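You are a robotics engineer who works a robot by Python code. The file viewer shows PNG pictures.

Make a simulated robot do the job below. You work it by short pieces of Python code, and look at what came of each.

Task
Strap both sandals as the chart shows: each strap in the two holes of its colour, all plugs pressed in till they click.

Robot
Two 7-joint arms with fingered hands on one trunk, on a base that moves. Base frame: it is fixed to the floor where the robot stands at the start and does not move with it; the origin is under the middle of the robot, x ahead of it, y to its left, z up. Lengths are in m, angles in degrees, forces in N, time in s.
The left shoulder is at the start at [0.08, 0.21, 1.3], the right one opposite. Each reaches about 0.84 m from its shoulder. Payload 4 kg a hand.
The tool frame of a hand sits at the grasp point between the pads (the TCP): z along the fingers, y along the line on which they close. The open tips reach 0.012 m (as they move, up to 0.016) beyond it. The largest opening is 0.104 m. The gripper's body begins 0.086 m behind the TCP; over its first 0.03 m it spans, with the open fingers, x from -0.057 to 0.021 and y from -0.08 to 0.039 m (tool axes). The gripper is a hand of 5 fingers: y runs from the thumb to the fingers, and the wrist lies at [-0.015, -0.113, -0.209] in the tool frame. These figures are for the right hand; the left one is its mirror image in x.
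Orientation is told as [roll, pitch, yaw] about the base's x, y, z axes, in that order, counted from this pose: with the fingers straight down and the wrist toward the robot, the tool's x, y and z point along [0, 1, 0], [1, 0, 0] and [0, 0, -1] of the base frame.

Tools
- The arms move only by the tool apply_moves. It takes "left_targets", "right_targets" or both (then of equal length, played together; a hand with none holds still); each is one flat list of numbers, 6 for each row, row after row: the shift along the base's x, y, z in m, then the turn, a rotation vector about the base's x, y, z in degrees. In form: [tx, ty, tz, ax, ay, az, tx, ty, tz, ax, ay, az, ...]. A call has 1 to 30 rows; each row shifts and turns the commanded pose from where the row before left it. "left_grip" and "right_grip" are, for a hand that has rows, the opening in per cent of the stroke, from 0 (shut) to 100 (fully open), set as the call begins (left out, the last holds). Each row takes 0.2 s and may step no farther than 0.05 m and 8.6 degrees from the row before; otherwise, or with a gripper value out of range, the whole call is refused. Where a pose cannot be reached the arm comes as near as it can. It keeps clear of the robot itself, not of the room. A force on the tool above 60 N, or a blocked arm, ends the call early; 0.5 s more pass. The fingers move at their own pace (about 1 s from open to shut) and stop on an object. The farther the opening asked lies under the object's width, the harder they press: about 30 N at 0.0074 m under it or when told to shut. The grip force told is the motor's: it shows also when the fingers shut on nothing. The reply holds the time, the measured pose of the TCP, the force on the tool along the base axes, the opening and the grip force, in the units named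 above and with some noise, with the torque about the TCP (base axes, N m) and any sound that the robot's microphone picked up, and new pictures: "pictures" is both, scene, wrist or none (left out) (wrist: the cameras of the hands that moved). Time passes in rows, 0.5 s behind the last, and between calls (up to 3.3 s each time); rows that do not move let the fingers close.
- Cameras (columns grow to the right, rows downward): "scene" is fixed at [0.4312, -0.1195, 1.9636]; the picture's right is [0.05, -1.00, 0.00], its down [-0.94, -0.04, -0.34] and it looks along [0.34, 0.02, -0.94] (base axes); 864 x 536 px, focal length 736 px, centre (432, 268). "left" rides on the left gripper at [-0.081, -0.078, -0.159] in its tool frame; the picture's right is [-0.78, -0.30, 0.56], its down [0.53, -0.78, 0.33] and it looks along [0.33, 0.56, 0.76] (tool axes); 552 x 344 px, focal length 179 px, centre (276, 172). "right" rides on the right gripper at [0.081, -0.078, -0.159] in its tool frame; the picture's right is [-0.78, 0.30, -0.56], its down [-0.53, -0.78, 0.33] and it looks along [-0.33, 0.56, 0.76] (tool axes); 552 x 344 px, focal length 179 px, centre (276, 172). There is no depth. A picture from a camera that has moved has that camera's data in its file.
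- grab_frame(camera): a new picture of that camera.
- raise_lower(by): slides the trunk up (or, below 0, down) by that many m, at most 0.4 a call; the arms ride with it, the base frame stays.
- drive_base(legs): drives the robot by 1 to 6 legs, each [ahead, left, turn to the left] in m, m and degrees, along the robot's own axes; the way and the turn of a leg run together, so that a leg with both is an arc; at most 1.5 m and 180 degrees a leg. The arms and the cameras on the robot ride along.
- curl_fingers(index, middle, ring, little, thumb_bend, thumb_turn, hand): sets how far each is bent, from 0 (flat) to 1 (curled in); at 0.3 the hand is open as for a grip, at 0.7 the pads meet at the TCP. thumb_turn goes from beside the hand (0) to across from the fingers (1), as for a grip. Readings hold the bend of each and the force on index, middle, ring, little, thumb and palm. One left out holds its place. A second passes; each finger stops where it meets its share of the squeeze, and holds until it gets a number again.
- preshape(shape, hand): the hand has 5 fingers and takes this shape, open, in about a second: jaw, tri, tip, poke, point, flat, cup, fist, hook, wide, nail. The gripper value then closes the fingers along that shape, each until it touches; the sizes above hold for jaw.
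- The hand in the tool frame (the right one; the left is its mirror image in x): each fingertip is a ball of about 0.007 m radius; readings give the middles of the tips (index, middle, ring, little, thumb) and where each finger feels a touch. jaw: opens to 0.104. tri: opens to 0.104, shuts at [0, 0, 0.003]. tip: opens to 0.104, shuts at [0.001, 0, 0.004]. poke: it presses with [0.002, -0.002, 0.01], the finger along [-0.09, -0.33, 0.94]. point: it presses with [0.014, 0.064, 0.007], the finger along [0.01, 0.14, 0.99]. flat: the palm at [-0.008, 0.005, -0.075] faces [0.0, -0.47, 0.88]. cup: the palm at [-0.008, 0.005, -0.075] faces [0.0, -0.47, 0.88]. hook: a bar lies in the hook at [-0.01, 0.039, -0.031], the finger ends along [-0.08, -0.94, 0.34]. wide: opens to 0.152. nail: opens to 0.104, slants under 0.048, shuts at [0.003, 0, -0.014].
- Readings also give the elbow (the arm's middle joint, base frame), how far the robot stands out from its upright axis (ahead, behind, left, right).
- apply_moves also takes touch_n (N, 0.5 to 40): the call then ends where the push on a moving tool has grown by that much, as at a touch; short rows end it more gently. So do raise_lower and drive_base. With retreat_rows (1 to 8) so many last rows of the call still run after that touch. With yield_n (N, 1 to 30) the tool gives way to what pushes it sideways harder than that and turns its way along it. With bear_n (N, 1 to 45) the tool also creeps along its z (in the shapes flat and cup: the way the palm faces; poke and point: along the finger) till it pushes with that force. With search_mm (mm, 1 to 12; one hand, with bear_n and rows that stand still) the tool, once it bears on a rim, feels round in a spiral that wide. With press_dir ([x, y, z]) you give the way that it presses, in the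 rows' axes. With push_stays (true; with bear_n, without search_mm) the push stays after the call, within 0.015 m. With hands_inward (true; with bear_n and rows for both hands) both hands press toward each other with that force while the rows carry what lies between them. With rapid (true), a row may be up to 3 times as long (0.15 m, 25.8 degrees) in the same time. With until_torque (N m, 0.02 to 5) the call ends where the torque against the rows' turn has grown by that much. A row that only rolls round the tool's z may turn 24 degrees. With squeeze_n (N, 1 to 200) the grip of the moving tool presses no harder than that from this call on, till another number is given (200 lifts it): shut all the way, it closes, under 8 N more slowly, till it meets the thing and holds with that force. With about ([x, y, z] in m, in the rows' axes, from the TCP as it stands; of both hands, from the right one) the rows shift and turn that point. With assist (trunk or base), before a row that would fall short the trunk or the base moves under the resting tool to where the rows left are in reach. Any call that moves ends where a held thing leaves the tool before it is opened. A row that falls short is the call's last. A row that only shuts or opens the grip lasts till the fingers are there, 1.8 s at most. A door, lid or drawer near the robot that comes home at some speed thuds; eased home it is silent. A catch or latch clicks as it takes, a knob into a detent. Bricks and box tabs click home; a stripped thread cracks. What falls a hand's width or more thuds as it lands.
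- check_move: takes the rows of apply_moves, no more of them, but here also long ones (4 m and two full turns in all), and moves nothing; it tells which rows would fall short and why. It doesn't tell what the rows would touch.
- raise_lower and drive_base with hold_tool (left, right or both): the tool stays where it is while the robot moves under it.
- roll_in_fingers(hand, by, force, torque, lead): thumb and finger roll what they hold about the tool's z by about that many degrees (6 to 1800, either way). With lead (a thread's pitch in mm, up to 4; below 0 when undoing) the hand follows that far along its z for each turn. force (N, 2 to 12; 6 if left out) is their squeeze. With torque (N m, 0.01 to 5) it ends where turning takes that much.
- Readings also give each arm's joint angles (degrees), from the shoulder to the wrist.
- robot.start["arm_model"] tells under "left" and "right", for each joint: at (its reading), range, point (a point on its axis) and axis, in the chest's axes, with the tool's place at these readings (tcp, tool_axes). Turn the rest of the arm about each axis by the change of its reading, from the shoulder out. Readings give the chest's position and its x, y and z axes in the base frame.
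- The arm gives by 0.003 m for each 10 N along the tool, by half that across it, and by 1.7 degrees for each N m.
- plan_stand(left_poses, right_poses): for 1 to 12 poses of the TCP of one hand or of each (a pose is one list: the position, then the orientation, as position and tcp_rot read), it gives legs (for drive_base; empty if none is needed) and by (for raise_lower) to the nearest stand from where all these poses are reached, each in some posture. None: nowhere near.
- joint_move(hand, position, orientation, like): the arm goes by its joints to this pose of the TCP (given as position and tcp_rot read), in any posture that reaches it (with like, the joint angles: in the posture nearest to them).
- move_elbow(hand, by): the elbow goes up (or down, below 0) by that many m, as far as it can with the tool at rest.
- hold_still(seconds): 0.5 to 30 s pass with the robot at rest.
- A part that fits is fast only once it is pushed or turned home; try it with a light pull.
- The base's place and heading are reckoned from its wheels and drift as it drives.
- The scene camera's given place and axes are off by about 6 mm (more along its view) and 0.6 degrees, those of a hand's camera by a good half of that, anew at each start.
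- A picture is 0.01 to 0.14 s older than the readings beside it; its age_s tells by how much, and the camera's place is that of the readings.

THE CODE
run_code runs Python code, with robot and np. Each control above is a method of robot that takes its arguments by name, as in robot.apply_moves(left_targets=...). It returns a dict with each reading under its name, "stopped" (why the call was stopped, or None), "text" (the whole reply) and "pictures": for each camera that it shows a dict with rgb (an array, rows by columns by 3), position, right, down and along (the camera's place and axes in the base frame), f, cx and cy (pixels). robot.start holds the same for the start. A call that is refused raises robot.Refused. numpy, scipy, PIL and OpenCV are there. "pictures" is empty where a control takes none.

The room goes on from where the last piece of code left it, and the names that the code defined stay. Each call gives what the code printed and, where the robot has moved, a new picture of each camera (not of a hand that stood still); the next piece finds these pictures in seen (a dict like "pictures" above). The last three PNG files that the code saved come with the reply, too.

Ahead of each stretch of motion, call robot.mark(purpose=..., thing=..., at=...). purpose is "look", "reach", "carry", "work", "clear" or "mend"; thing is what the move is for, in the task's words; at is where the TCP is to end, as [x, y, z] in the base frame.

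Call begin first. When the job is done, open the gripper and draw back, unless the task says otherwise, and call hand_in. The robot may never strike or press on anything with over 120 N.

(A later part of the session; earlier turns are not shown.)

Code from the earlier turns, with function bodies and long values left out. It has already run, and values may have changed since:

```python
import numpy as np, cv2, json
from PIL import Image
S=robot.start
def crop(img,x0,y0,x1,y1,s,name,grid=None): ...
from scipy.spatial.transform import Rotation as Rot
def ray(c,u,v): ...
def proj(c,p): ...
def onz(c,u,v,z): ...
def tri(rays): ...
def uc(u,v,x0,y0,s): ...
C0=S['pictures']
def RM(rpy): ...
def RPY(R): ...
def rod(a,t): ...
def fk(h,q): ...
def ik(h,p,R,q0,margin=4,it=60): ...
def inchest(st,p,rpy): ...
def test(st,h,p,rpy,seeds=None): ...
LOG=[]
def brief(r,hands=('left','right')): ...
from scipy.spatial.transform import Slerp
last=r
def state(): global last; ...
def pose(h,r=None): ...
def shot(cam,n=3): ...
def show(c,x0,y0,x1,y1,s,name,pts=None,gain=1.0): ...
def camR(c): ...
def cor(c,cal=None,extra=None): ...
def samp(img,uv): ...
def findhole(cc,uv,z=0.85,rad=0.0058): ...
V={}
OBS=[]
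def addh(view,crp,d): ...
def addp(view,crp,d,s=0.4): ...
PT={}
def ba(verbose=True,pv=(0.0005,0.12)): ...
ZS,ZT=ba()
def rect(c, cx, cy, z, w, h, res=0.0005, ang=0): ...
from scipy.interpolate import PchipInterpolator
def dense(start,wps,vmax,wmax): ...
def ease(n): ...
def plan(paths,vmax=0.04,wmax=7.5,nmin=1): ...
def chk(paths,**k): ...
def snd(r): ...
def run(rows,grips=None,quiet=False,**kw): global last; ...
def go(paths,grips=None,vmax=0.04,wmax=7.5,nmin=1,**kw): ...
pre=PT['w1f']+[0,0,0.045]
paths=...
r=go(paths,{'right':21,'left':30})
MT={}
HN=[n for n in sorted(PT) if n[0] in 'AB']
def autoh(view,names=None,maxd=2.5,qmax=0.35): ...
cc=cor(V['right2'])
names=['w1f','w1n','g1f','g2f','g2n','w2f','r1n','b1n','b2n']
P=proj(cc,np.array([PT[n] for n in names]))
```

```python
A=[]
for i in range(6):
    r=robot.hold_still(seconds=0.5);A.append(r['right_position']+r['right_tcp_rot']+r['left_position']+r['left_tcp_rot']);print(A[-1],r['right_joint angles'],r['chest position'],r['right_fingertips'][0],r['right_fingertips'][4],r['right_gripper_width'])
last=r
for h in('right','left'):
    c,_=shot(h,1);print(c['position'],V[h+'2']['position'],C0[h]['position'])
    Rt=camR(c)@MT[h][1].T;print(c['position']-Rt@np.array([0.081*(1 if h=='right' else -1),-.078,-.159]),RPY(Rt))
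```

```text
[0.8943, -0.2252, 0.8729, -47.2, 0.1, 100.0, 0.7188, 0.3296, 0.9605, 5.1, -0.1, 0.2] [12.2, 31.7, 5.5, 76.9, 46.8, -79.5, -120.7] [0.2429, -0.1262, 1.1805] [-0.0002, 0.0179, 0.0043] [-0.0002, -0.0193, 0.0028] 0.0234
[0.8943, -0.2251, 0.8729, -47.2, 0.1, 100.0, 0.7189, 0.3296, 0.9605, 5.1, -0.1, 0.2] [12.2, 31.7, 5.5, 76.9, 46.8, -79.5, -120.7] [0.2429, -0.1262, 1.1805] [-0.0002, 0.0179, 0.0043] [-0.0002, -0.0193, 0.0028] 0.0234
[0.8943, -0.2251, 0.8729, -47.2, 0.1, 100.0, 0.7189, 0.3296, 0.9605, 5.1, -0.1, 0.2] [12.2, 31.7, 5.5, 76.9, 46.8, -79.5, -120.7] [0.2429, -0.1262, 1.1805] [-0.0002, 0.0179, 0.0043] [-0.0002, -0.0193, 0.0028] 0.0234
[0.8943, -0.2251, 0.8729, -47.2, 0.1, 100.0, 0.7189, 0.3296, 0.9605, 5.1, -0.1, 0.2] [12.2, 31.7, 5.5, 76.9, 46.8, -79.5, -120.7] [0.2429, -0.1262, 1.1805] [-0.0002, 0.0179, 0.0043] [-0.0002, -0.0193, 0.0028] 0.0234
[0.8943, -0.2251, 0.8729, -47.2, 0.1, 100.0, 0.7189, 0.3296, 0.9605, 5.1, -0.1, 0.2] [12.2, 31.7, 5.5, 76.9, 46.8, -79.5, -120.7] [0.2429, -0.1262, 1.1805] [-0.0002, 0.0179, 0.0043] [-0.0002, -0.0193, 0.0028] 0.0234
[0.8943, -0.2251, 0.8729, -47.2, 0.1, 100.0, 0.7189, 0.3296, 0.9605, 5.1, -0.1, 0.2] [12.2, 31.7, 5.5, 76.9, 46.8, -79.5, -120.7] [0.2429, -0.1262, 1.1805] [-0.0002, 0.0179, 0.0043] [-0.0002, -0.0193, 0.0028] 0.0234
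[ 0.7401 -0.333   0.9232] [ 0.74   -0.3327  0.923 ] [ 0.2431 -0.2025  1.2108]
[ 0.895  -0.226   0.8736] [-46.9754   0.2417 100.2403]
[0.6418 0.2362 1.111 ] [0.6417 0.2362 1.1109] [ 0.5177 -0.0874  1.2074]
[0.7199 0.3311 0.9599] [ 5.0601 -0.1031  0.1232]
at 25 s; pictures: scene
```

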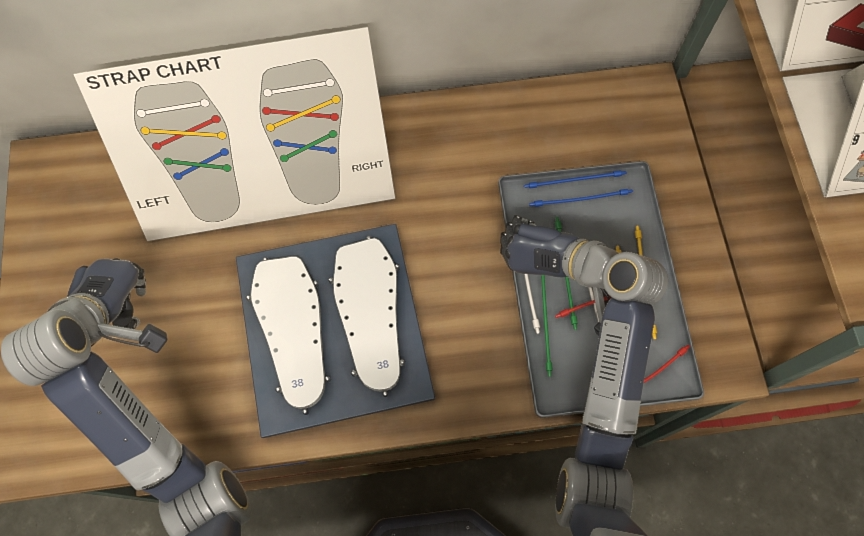

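```python
MP={'right':np.array([0.081,-.078,-.159]),'left':np.array([-0.081,-.078,-.159])}
def tcpc(c):
    h=c['cam'];Rt=camR(c)@MT[h][1].T;return c['position']-Rt@MP[h],Rt
for v in V:
    if V[v]['cam']!='scene': p,Rt=tcpc(V[v]);print(v,p,RPY(Rt))
print('cmd right',pre-np.array([0.6042,-0.3521,0.9323]),'cam',tcpc(V['right2'])[0]-tcpc(V['right1'])[0],'read',np.array([0.8941,-0.2248,0.8726])-[0.6042,-0.3521,0.9323])
print('cmd left',np.array([0.72,0.33,0.96])-[0.8274,-0.0303,0.9278],'cam',tcpc(V['left2'])[0]-tcpc(V['left1'])[0],'read',np.array([0.7188,0.3295,0.9605])-[0.8274,-0.0303,0.9278])
addp('right2',(140,150,6),dict(w1f=(560,298),g1f=(384,331),g2f=(446,715),w2f=(110,889),b1n=(585,621),b2n=(633,641)),0.4)
addp('right2',(0,20,5),dict(w1n=(748,274),r1n=(486,684)),0.6)
ZS,ZT=ba()
print(PT['w1f'],PT['Ar1'],PT['Al1'])
```

```text
left0 [ 0.5956 -0.006   1.0485] [0.1 0.  0.1]
right0 [ 0.3214 -0.2832  1.0518] [0.  0.  0.2]
left1 [ 0.8265 -0.0297  0.9279] [ 0.1424  0.1774 10.0943]
right1 [ 0.6046 -0.35    0.9323] [ 0.1361  0.0292 10.2412]
right2 [ 0.8949 -0.2256  0.8733] [-46.9573   0.2407 100.2524]
left2 [0.7198 0.3311 0.9598] [ 5.0569 -0.0988  0.1211]
cmd right [ 0.2914  0.1242 -0.059 ] cam [ 0.2903  0.1244 -0.0589] read [ 0.2899  0.1273 -0.0597]
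cmd left [-0.1074  0.3603  0.0322] cam [-0.1068  0.3607  0.0319] read [-0.1086  0.3598  0.0327]
scene0 29 rms 0.2 worst g1f 1.01 
scene1 10 rms 0.02 worst Al2 0.03 
left0 28 rms 0.28 worst r1n 1.34 [0.1, 0.2, -0.0, -0.03, 0.08, 0.08]
right0 21 rms 0.29 worst g1n 1.16 [0.0, -0.1, 0.1, 0.04, -0.01, -0.06]
left1 22 rms 0.15 worst g1f 0.58 [-0.1, -0.2, 0.2, 0.01, -0.07, -0.02]
right1 14 rms 0.32 worst r1n 0.82 [-0.0, 0.2, -0.0, -0.05, 0.08, 0.07]
scene2 20 rms 0.03 worst Br2 0.09 
left2 13 rms 0.02 worst Al3 0.03 [-0.1, 0.0, -0.2, -0.0, 0.01, -0.03]
right2 8 rms 0.16 worst r1n 0.28 [0.0, -0.0, -0.0, 0.0, -0.04, 0.03]
scene [-3.4 -6.   3.1] [-0.19 -0.64 -0.29] sd [3.5 3.6 3.4] [0.18 0.16 0.11]
left [-0.9 -0.1 -2.8] [-0.19  0.12  0.22] sd [1.  1.  2.8] [0.11 0.11 0.12]
right [ 0.8 -0.   3.1] [-0.09  0.23  0.35] sd [2.  1.  2.3] [0.14 0.13 0.14]
odo [-0.0015  0.0007  0.0024] zs 0.851 zt 0.8283 sd [0.0025 0.0025] pt sd [0.0013 0.0015 0.0026]
[ 0.8967 -0.2285  0.8282] [0.8173 0.1213 0.851 ] [0.797  0.1937 0.851 ]
at 25 s; pictures: none, as the robot has not moved
```

```python
CUR={}
def refresh(h):
    c,_=shot(h,1);CUR[h]=tcpc(c);return c
def pose(h,r=None):
    if r is not None: return np.array(r[h+'_position'],float),RM(r[h+'_tcp_rot'])
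    return CUR[h][0].copy(),CUR[h][1].copy()
PIC={}
def run(rows,grips=None,quiet=False,**kw):
    global last
    a={h+'_targets':np.asarray(v,float).ravel().tolist() for h,v in rows.items()}
    for h,g in (grips or {}).items():a[h+'_grip']=float(g)
    r=robot.apply_moves(**a,pictures='wrist',**kw);last=r;LOG.append({k:v for k,v in r.items() if k!='pictures'})
    for h in rows:
        c=dict(r['pictures'][h]);c['cam']=h;PIC[h]=c;CUR[h]=tcpc(c)
        if not quiet:
            print(f"t{r['t']} {h}",CUR[h][0],RPY(CUR[h][1]).round(1),'F',r[h+'_contact_force'],'w',r[h+'_gripper_width'],'gf',r[h+'_gripper_force'],'tips',r[h+'_fingertips'][0],r[h+'_fingertips'][4],'ff',r[h+'_finger forces'])
    extra={k:v for k,v in r.items() if k not in S and k!='pictures'}
    if r['stopped'] or extra:print('   STOP:',r['stopped'],extra)
    return r
refresh('left');refresh('right')
PC=np.array([0,-0.0005,0.0036])
def hd(deg): return np.array([np.cos(np.radians(deg)),np.sin(np.radians(deg)),0])
Rg=RM([-47,0,100]);a=hd(10)
G=PT['w1f']-0.003*a-0.004*Rg[:,1];G[2]=ZT+0.002
pg=G-Rg@PC;print(pg)
robot.mark(purpose='reach',thing='white strap',at=pg.tolist())
r=go({'right':[(pg+[0,0,0.009],Rg)]},{'right':15},vmax=0.012)
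c,_=shot('right',2);cc=cor(c);p,Rr=pose('right')
tips=[p+Rr@np.array(last['right_fingertips'][i]) for i in(0,4)]
show(c,220,150,340,260,9,'a.png',proj(cc,np.array(tips+[PT['w1f']])),gain=1.6)
```

```text
[ 0.8918 -0.2329  0.8327]
t26.3 right [ 0.8925 -0.2329  0.8415] [-47.   -0.3 100.1] F [-0.4, -0.6, 0.4] w 0.0125 gf 0.1 tips [-0.0005, 0.0135, 0.0036] [-0.0001, -0.0145, 0.0031] ff [0.8, 0.0, 0.0, 0.0, 0.0, 0.0]
   STOP: None {'right_touch': [[0.0034, 0.0218, 0.0065], None, None, None, None]}
at 27 s; pictures: scene, right, a.png
```

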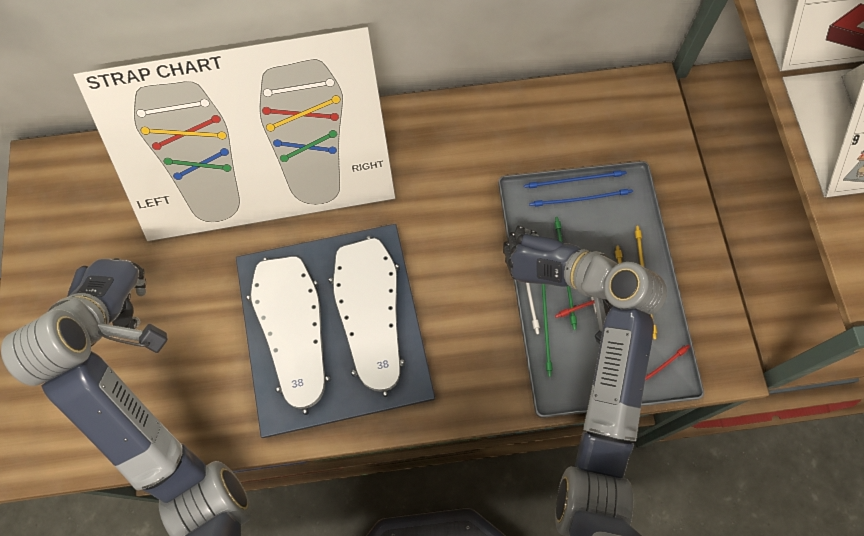

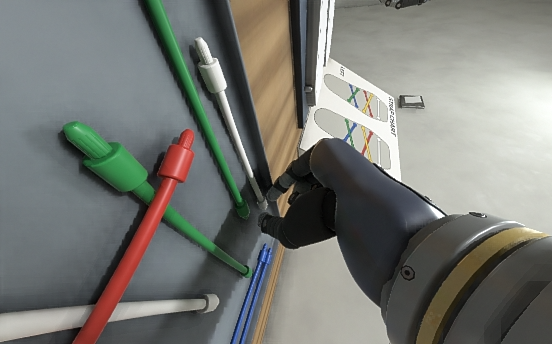

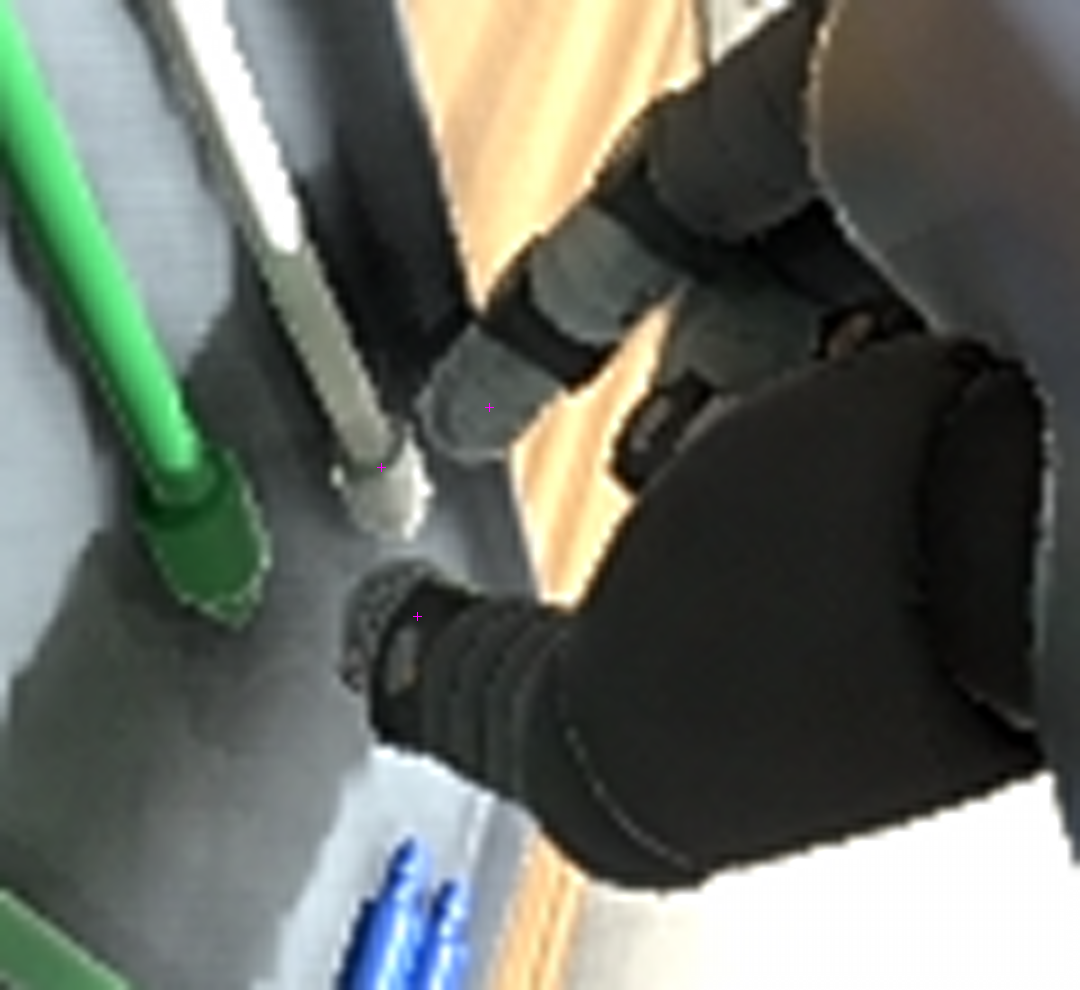

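```python
V['right3']=c
p,Rr=pose('right')
tgt=p-0.008*Rg[:,1]+[0,0,-0.0075]
r=go({'right':[(p-0.002*Rg[:,1]+[0,0,-0.0012],Rg),(tgt,Rg)]},vmax=0.002,touch_n=3)
def look(h,name='a.png',extra=[],gain=1.6,s=8,n=2):
    c,_=shot(h,n);cc=cor(c);CUR[h]=tcpc(c);p,Rr=pose(h);PIC[h]=c
    tips=[p+Rr@np.array(last[h+'_fingertips'][i]) for i in(0,4)]
    show(c,220,150,335,255,s,name,proj(cc,np.array(tips+list(extra))),gain=gain);return c
c=look('right',extra=[PT['w1f']])
```

```text
t28.3 right [ 0.8935 -0.2413  0.8348] [-47.1   0.1  99.8] F [0.5, -0.1, 1.3] w 0.0162 gf 0.1 tips [0.0003, 0.0151, 0.005] [-0.0001, -0.0164, 0.0033] ff [1.3, 0.1, 0.0, 0.0, 0.2, 0.0]
   STOP: None {'right_touch': [[0.0028, 0.0162, 0.0114], None, None, None, None]}
at 30 s; pictures: scene, right, a.png
```

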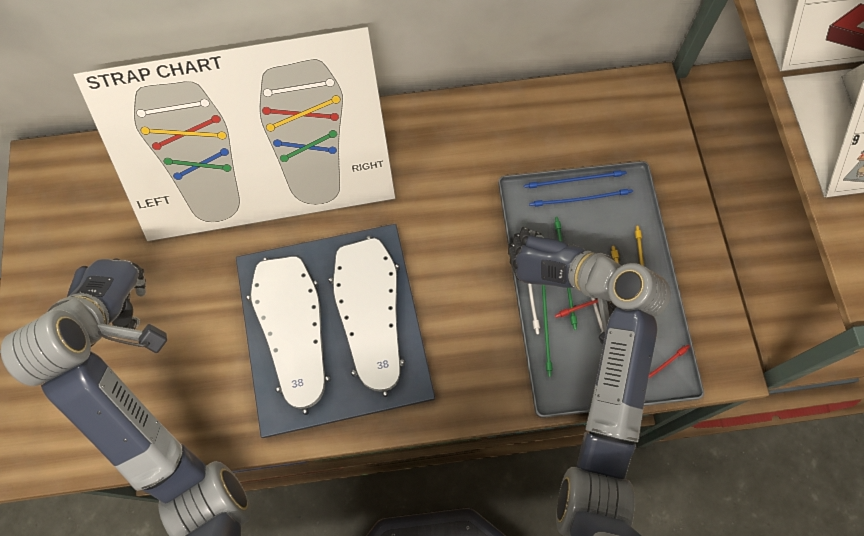

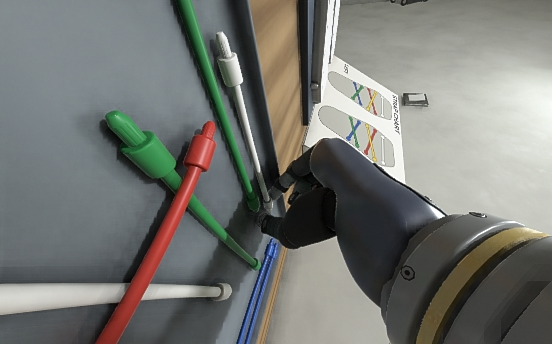

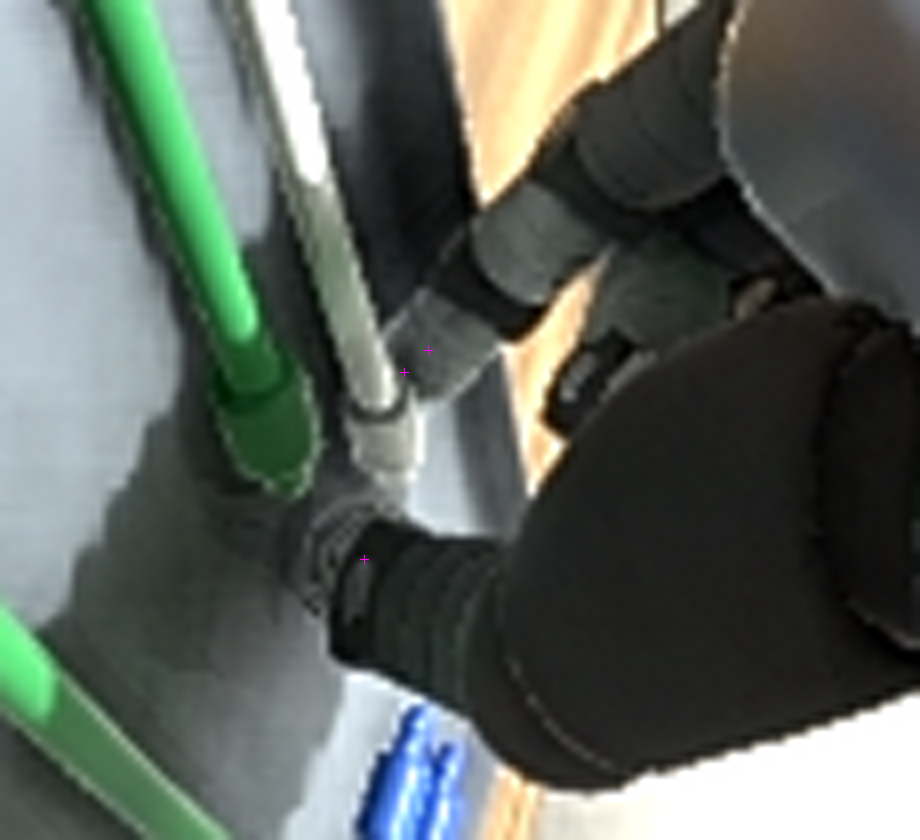

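```python
V['right4']=c
r=run({'right':[[0,0,0.0003,0,0,0],[0]*6]},{'right':0},squeeze_n=20)
c=look('right')
```

```text
t32.0 right [ 0.893  -0.2428  0.8366] [-47.    0.2  99.7] F [-0.2, 1.1, 3.9] w 0.0043 gf 11.8 tips [0.0017, 0.0095, 0.0039] [-0.0005, -0.0089, 0.0028] ff [9.5, 0.0, 0.1, 0.0, 6.5, 0.1]
   STOP: None {'right_touch': [[0.0034, 0.0072, 0.0068], None, None, None, [0.0017, -0.0039, 0.004]]}
at 33 s; pictures: scene, right, a.png
```

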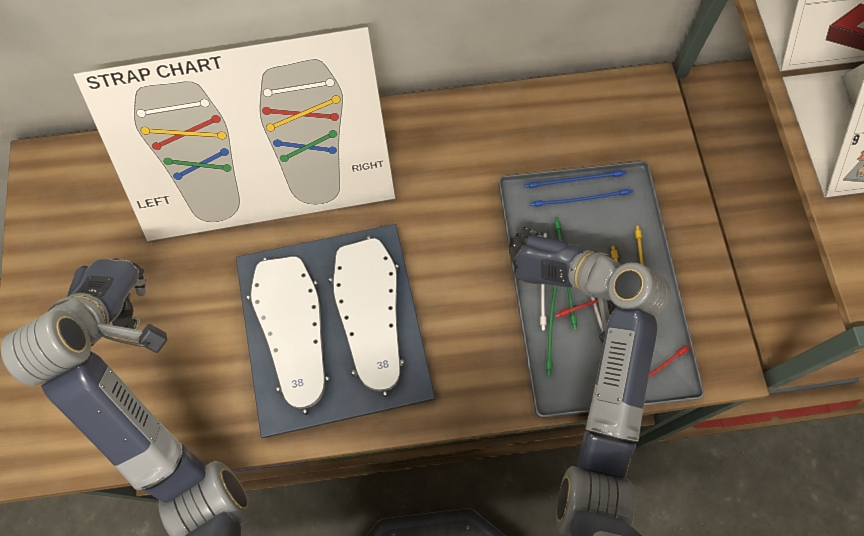

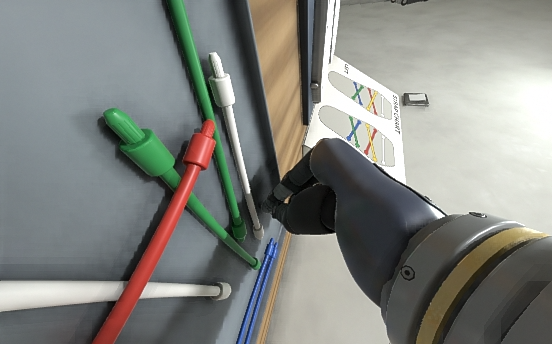

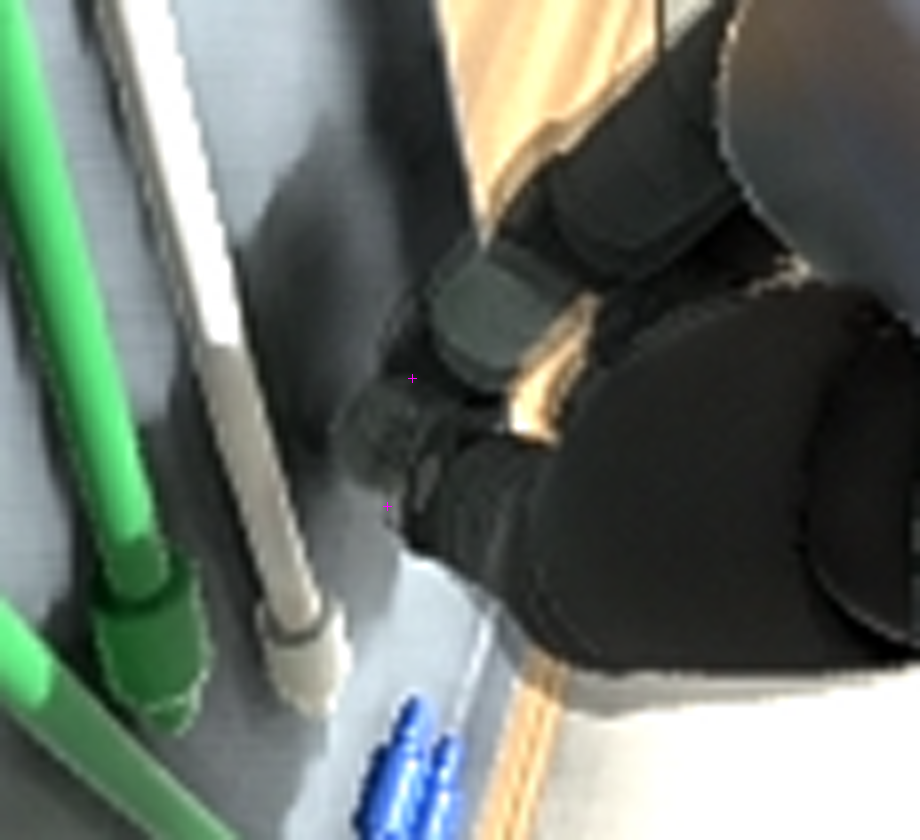

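```python
r=robot.hold_still(seconds=0.5);last=r
print('\n'.join(l for l in r['text'].split('\n') if l.startswith('right')))
c=look('right',gain=2.2,n=4);V['right5']=c
cs_,_=shot('scene',3);show(cs_,490,200,700,420,4,'b.png')
cl,_=shot('left',3);print(proj(cor(cl),pose('right')[0]))
```

```text
right_position: [0.893, -0.242, 0.8354]
right_tcp_rot: [-46.8, 0.2, 99.5]
right_contact_force: [1.2, -0.1, 0.6]
right_mean force: [0.03, -0.07, 0.22]
right_ft_torque: [0.0, 0.01, 0.02]
right_gripper_width: 0.0
right_gripper_force: 19.4
right_shape: tip
right_bend: [0.75, 0.96, 1.0, 1.0, 0.7, 1.0]
right_finger forces: [0.1, 0.0, 0.1, 0.1, 0.1, 0.0]
right_fingertips: [[0.0036, -0.0093, -0.0014], [-0.0093, -0.0013, -0.0529], [-0.0249, -0.0065, -0.063], [-0.0358, -0.0078, -0.0678], [-0.0055, 0.005, -0.0011]]
right_joint angles: [13.8, 29.3, 6.3, 72.8, 48.4, -76.6, -126.8]
right_elbow: [0.4845, -0.3279, 0.9103]
[ 800.1301 -285.0393]
at 34 s; pictures: scene, a.png, b.png
```

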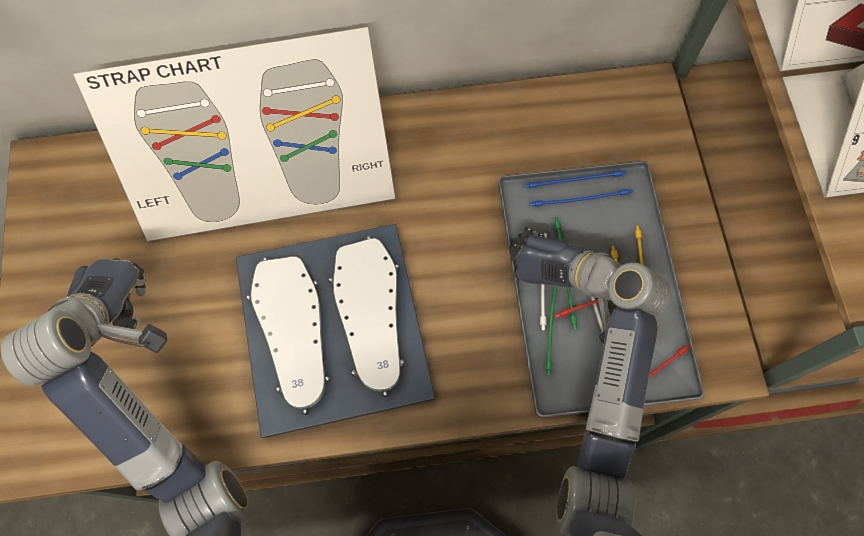

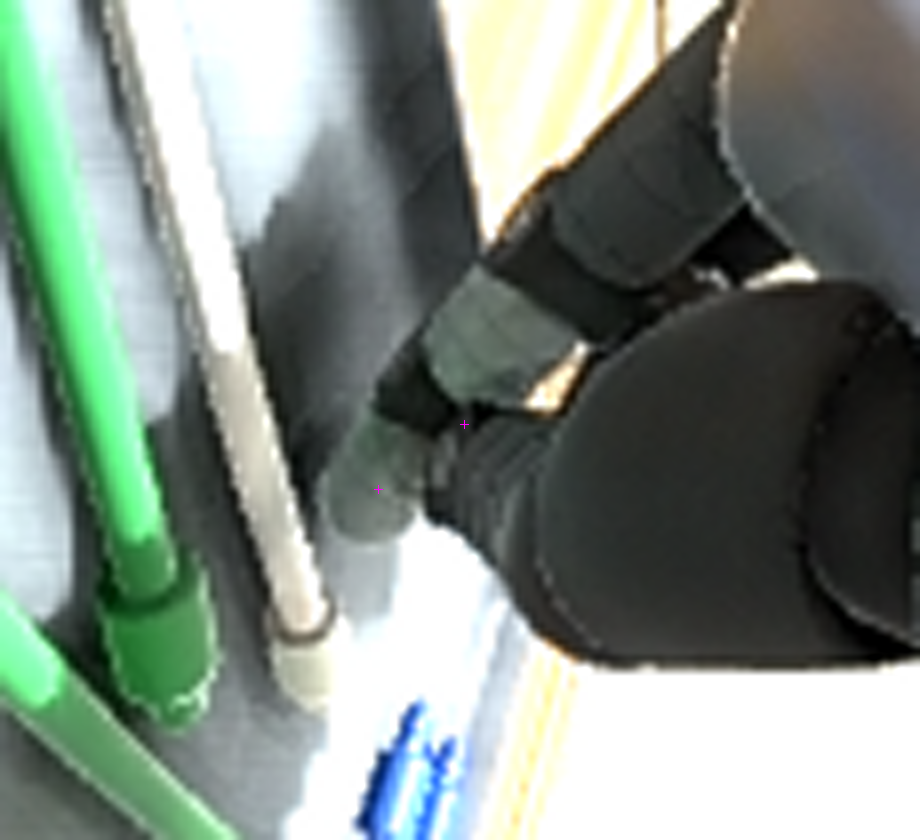

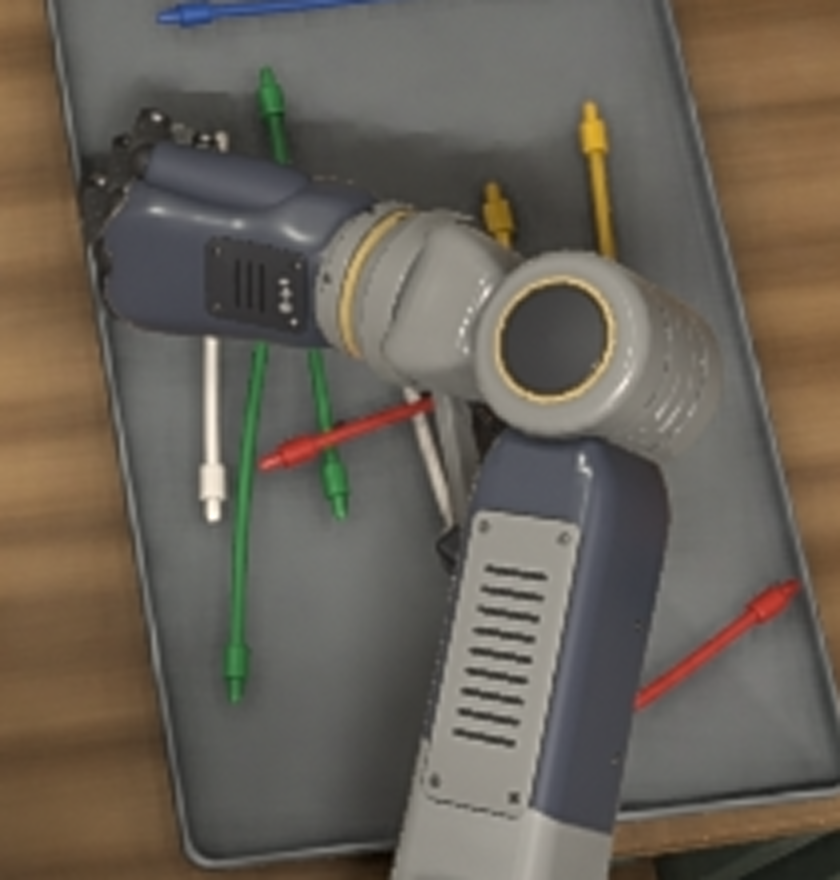

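```python
ZT=0.8295
cc=cor(V['right5'])
for n,uv in dict(w1f=(311,662),g1f=(157,637)).items(): print(n,onz(cc,*uc(*uv,220,150,8),ZT))
print('w1n',onz(cc,225,90,ZT),'scene',onz(cor(cs_),*uc(211,481,490,200,4),ZT),'tip',onz(cor(cs_),*uc(222,133,490,200,4),ZT))
im=rect(V['right5'],0.83,-0.26,ZT,0.09,0.2,0.00025,0);im2=rect(cs_,0.83,-0.26,ZT,0.09,0.2,0.00025,0)
Image.fromarray(np.hstack([im,im2])).save('a.png')
```

```text
w1f [ 0.9032 -0.2708  0.8295]
g1f [ 0.8588 -0.2927  0.8295]
w1n [ 0.7684 -0.2659  0.8295] scene [ 0.769  -0.2647  0.8295] tip [ 0.9195 -0.2686  0.8295]
at 34 s; pictures: a.png
```

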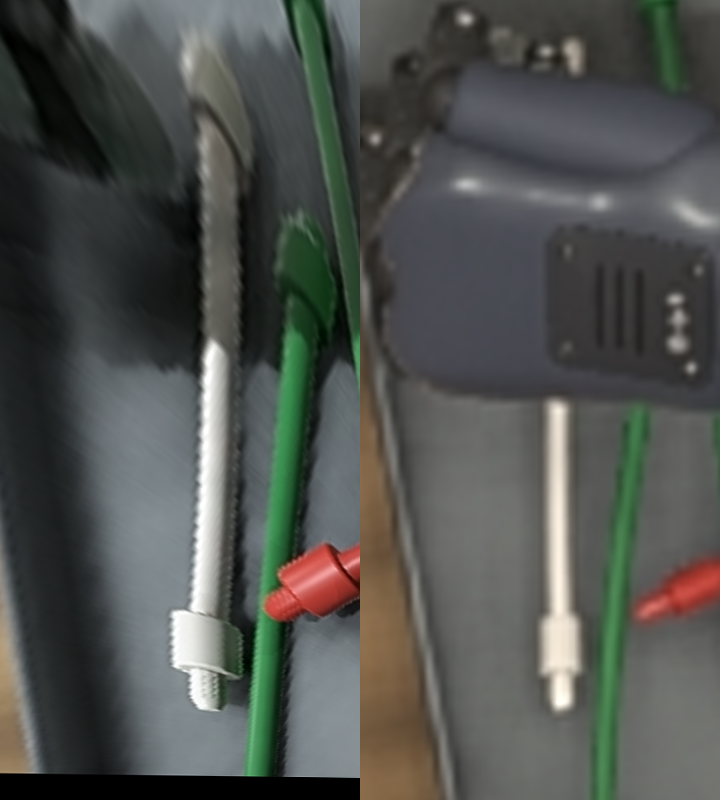

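```python
def pickR(head,tilt=47,delta=3):
    return rod(hd(head),np.radians(delta))@RM([-tilt,0,head+90])
Rg=pickR(-1.5);a=hd(-1.5)
PT_w1f=np.array([0.9038,-0.2692,ZT])
G=PT_w1f-0.002*a;G[2]=ZT+0.002
pg=G-Rg@PC;print(pg)
p,Rr=pose('right')
robot.mark(purpose='mend',thing='white strap',at=pg.tolist())
r=go({'right':[(p+[0.001,-0.002,0.016],Rr),(pg+[0,0.004,0.018],Rg),(pg+[0,0,0.009],Rg)]},{'right':18},vmax=0.008,wmax=4)
c=look('right',extra=[PT_w1f,PT_w1f-0.007*a,PT_w1f+0.017*a])
```

```text
[ 0.8992 -0.2687  0.834 ]
t35.8 right [ 0.8997 -0.267   0.8424] [-46.9  -3.   88.7] F [-0.4, -0.5, 0.8] w 0.018 gf 0.1 tips [-0.0004, 0.0156, 0.0042] [0.0002, -0.0182, 0.0029] ff [0.1, 0.0, 0.0, 0.0, 0.0, 0.0]
at 36 s; pictures: scene, right, a.png
```

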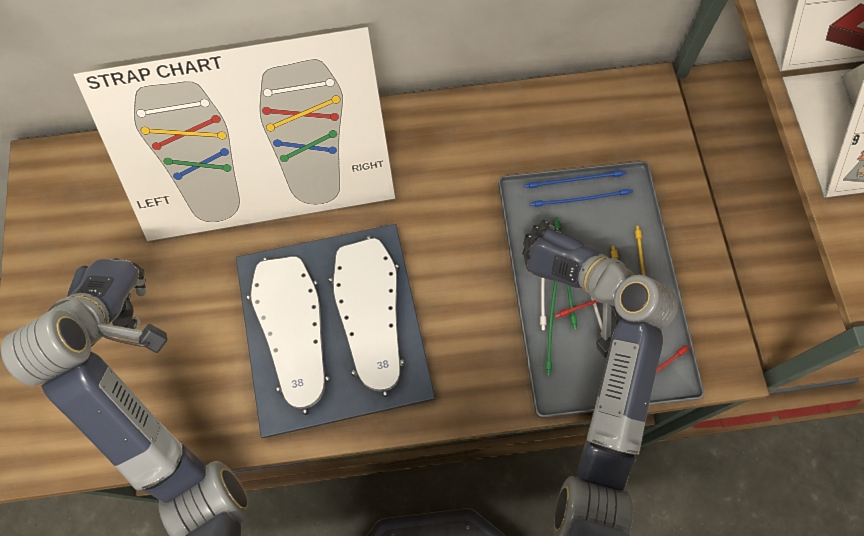

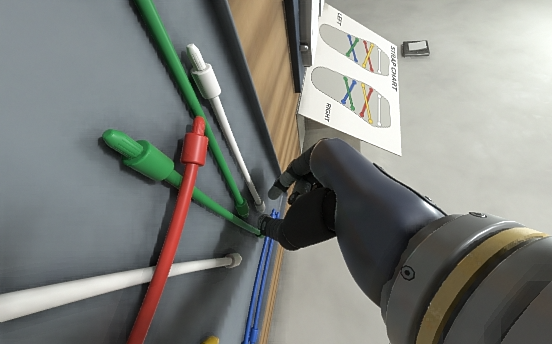

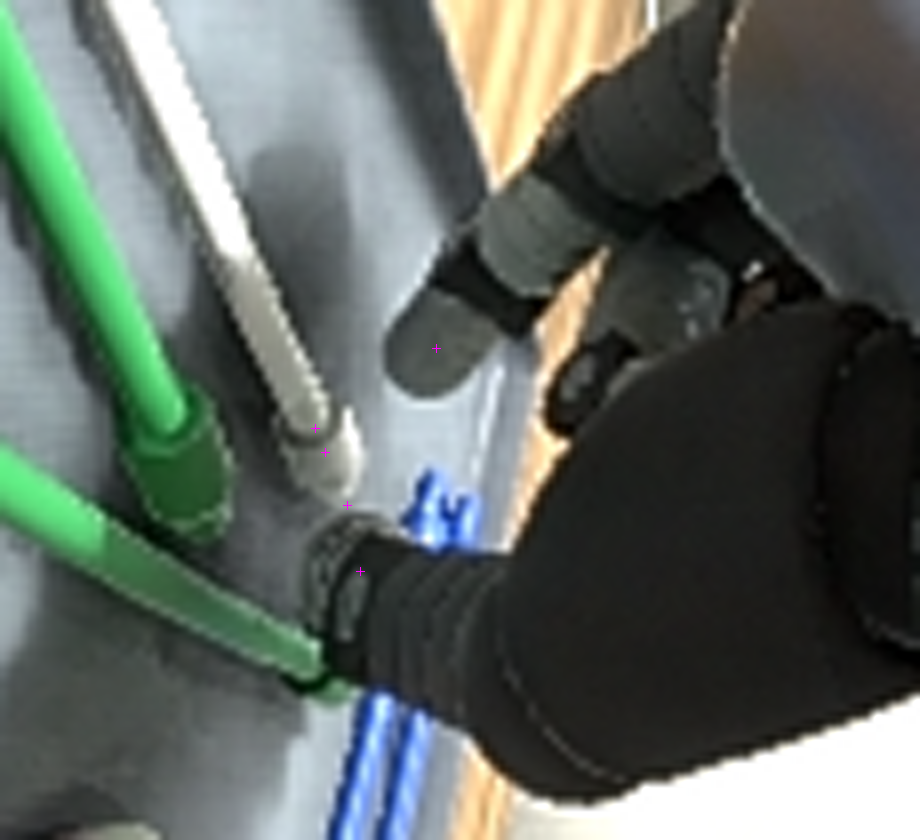

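```python
V['right6']=c
r=go({'right':[(pg+[0,0.0005,-0.002],Rg)]},vmax=0.0025,touch_n=2.5)
r=run({'right':[[0]*6]*3},{'right':0},squeeze_n=5,bear_n=2,press_dir=[0,0,-1])
c=look('right',extra=[PT_w1f,PT_w1f-0.007*a,PT_w1f+0.017*a])
```

```text
t37.6 right [ 0.8986 -0.2678  0.8351] [-47.   -3.   88.6] F [-0.7, -0.8, 2.9] w 0.0187 gf 0.0 tips [-0.0004, 0.0156, 0.0042] [-0.001, -0.0188, 0.0032] ff [0.1, 0.1, 0.1, 0.0, 0.9, 0.1]
   STOP: stopped in row 6 (right hand): the force on the tool changed by as much as was asked; the commanded pose now lies on the row's line, as far along as the tool got {'right_touch': [None, None, None, None, [0.0029, -0.0214, 0.0122]], 'stopped in row 6 (right hand)': "the force on the tool changed by as much as was asked; the commanded pose now lies on the row's line, as far along as the tool got"}
t39.7 right [ 0.8989 -0.2673  0.8343] [-47.   -3.1  88.7] F [0.3, 0.0, 2.6] w 0.0023 gf 5.1 tips [0.0021, 0.0078, 0.0039] [-0.0008, -0.012, 0.0024] ff [5.7, 0.1, 0.1, 0.0, 5.7, 0.1]
   STOP: None {'left_mean force': [-0.11, 0.07, 0.06], 'right_mean force': [0.28, 0.04, 2.64], 'right_touch': [[0.0021, 0.0035, 0.0049], None, None, None, [0.001, -0.0052, 0.0043]]}
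at 40 s; pictures: scene, right, a.png
```

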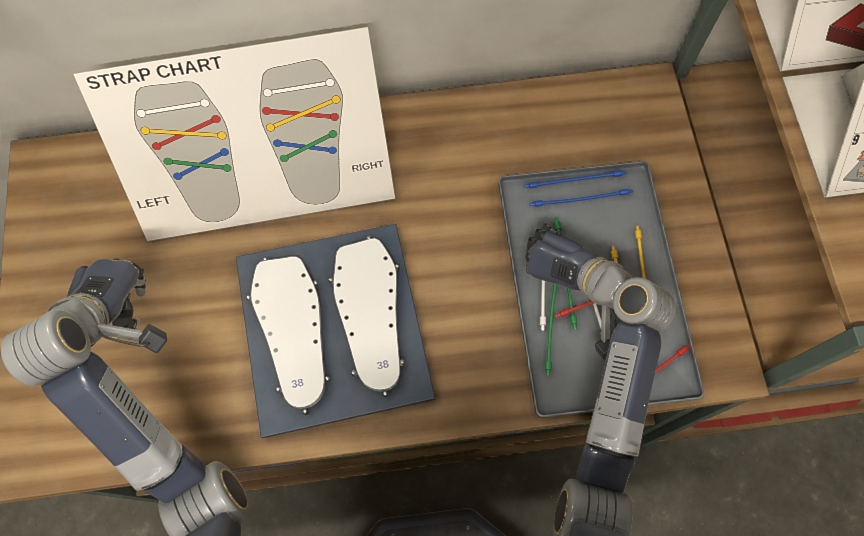

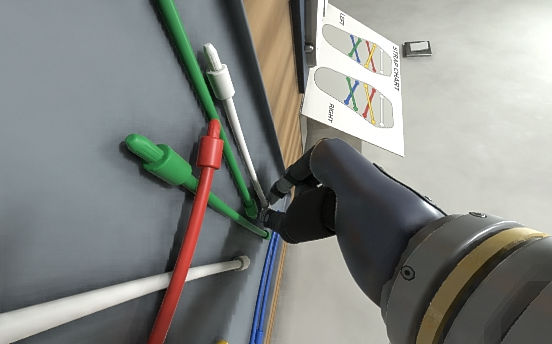

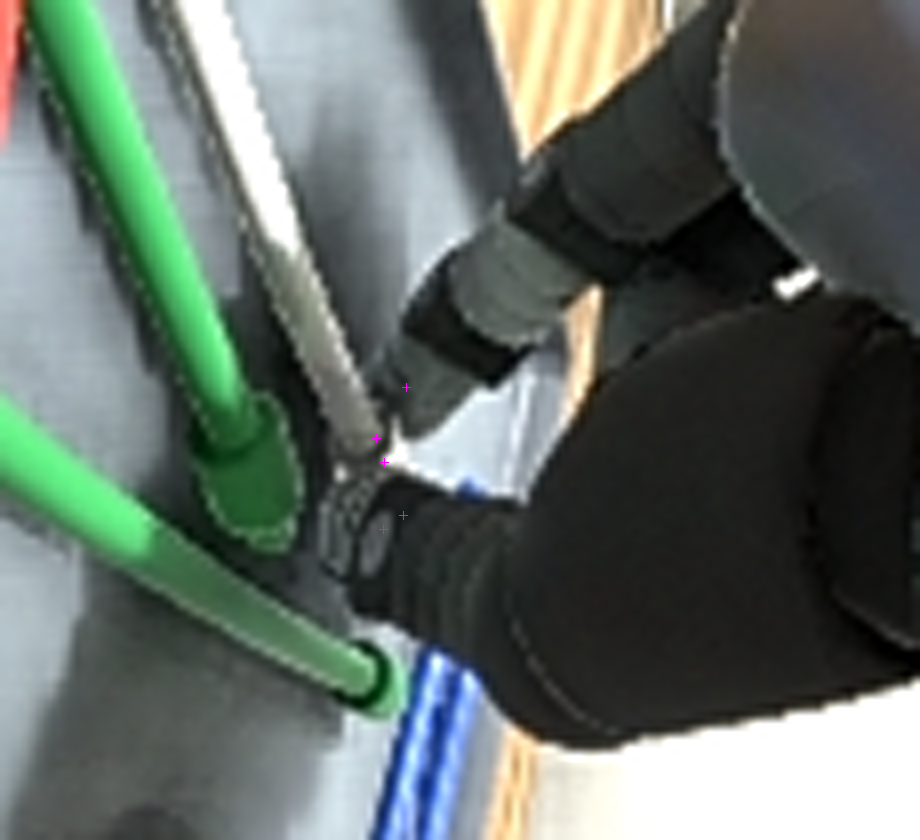

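```python
for k in ['right_touch','left_touch','left_mean force','right_mean force']:S[k]=0
def run(rows,grips=None,quiet=False,**kw):
    global last
    a={h+'_targets':np.asarray(v,float).ravel().tolist() for h,v in rows.items()}
    for h,g in (grips or {}).items():a[h+'_grip']=float(g)
    r=robot.apply_moves(**a,pictures='wrist',**kw);last=r;LOG.append({k:v for k,v in r.items() if k!='pictures'})
    for h in rows:
        c=dict(r['pictures'][h]);c['cam']=h;PIC[h]=c;CUR[h]=tcpc(c)
        if not quiet: rep(h)
    extra={k:v for k,v in r.items() if k not in S and k!='pictures' and not k.startswith('stopped')}
    if r['stopped'] or extra:print('   >>',(r['stopped'] or '')[:110],extra)
    return r
def rep(h):
    r=last;ft=np.array(r[h+'_fingertips'])*1000;tc=r.get(h+'_touch')
    print(f"t{r['t']} {h}",CUR[h][0],RPY(CUR[h][1]).round(1),'F',r.get(h+'_mean force',r[h+'_contact_force']),'w',r[h+'_gripper_width'],'gf',r[h+'_gripper_force'],'tips',ft[0].round(1).tolist(),ft[4].round(1).tolist(),'ff',r[h+'_finger forces'],'touch',None if not tc else [None if t is None else (np.array(t)*1000).round(1).tolist() for t in tc])
p,Rr=pose('right')
robot.mark(purpose='carry',thing='white strap',at=[0.817,0.121,0.89])
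r=go({'right':[(p+[0,0,0.04],Rr)]},vmax=0.008)
c=look('right')
```

```text
t41.2 right [ 0.8972 -0.2664  0.8537] [-47.   -3.   88.7] F [0.4, -0.6, 0.3] w 0.0001 gf 3.8 tips [1.7, 3.8, 3.5] [0.2, -5.0, 3.7] ff [0.0, 0.0, 0.0, 0.0, 0.1, 0.0] touch None
   >> stopped in row 5 (right hand): the held thing left the tool; the commanded pose is now the measured one {}
at 41 s; pictures: scene, right, a.png
```

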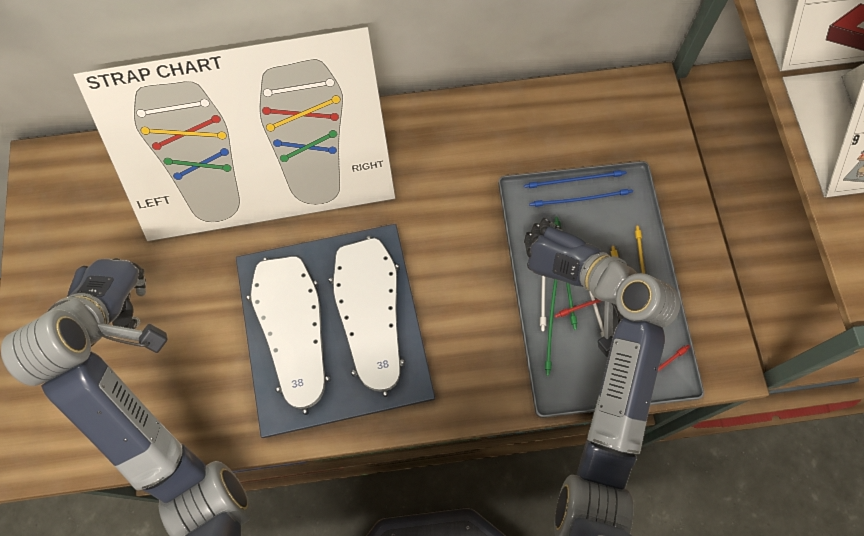

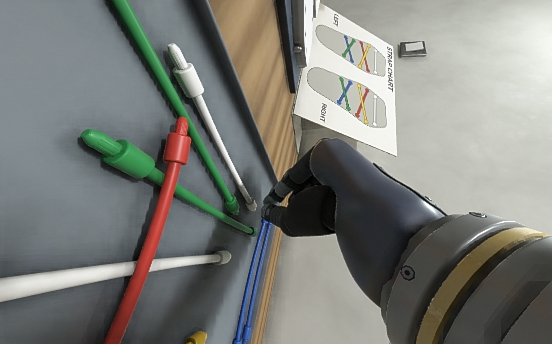

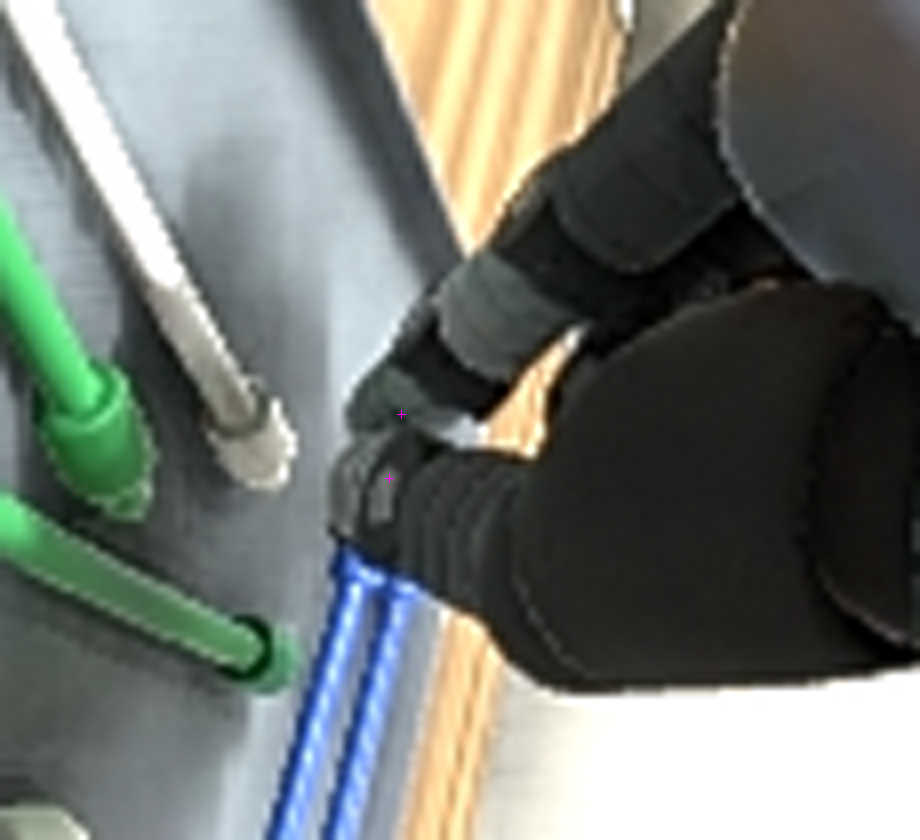

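```python
robot.mark(purpose='mend',thing='white strap',at=pg.tolist())
r=robot.preshape(shape='nail',hand='right');last=r
print(r['right_fingertips'],r['right_gripper_width'])
p,Rr=pose('right')
r=run({'right':[[0,0,0,0,0,0]]},{'right':19})
print(last['right_fingertips'],last['right_bend'])
c=look('right',gain=2.0,n=4)
```

```text
[[0.0001, 0.0564, 0.0034], [-0.009, -0.0045, -0.0475], [-0.025, -0.0079, -0.0568], [-0.0358, -0.0083, -0.0617], [-0.0006, -0.0572, 0.0018]] 0.0941
t44.5 right [ 0.8971 -0.2664  0.8537] [-47.   -3.   88.7] F [0.01, 0.06, -0.01] w 0.0207 gf 0.1 tips [2.9, 16.9, -13.7] [2.4, -19.2, -14.8] ff [0.0, 0.0, 0.0, 0.0, 0.0, 0.1] touch None
[[0.0029, 0.0169, -0.0137], [-0.009, -0.0045, -0.0475], [-0.0248, -0.007, -0.0544], [-0.0358, -0.0083, -0.0617], [0.0024, -0.0192, -0.0148]] [0.72, 0.93, 0.95, 0.96, 0.5, 1.0]
at 45 s; pictures: scene, right, a.png
```

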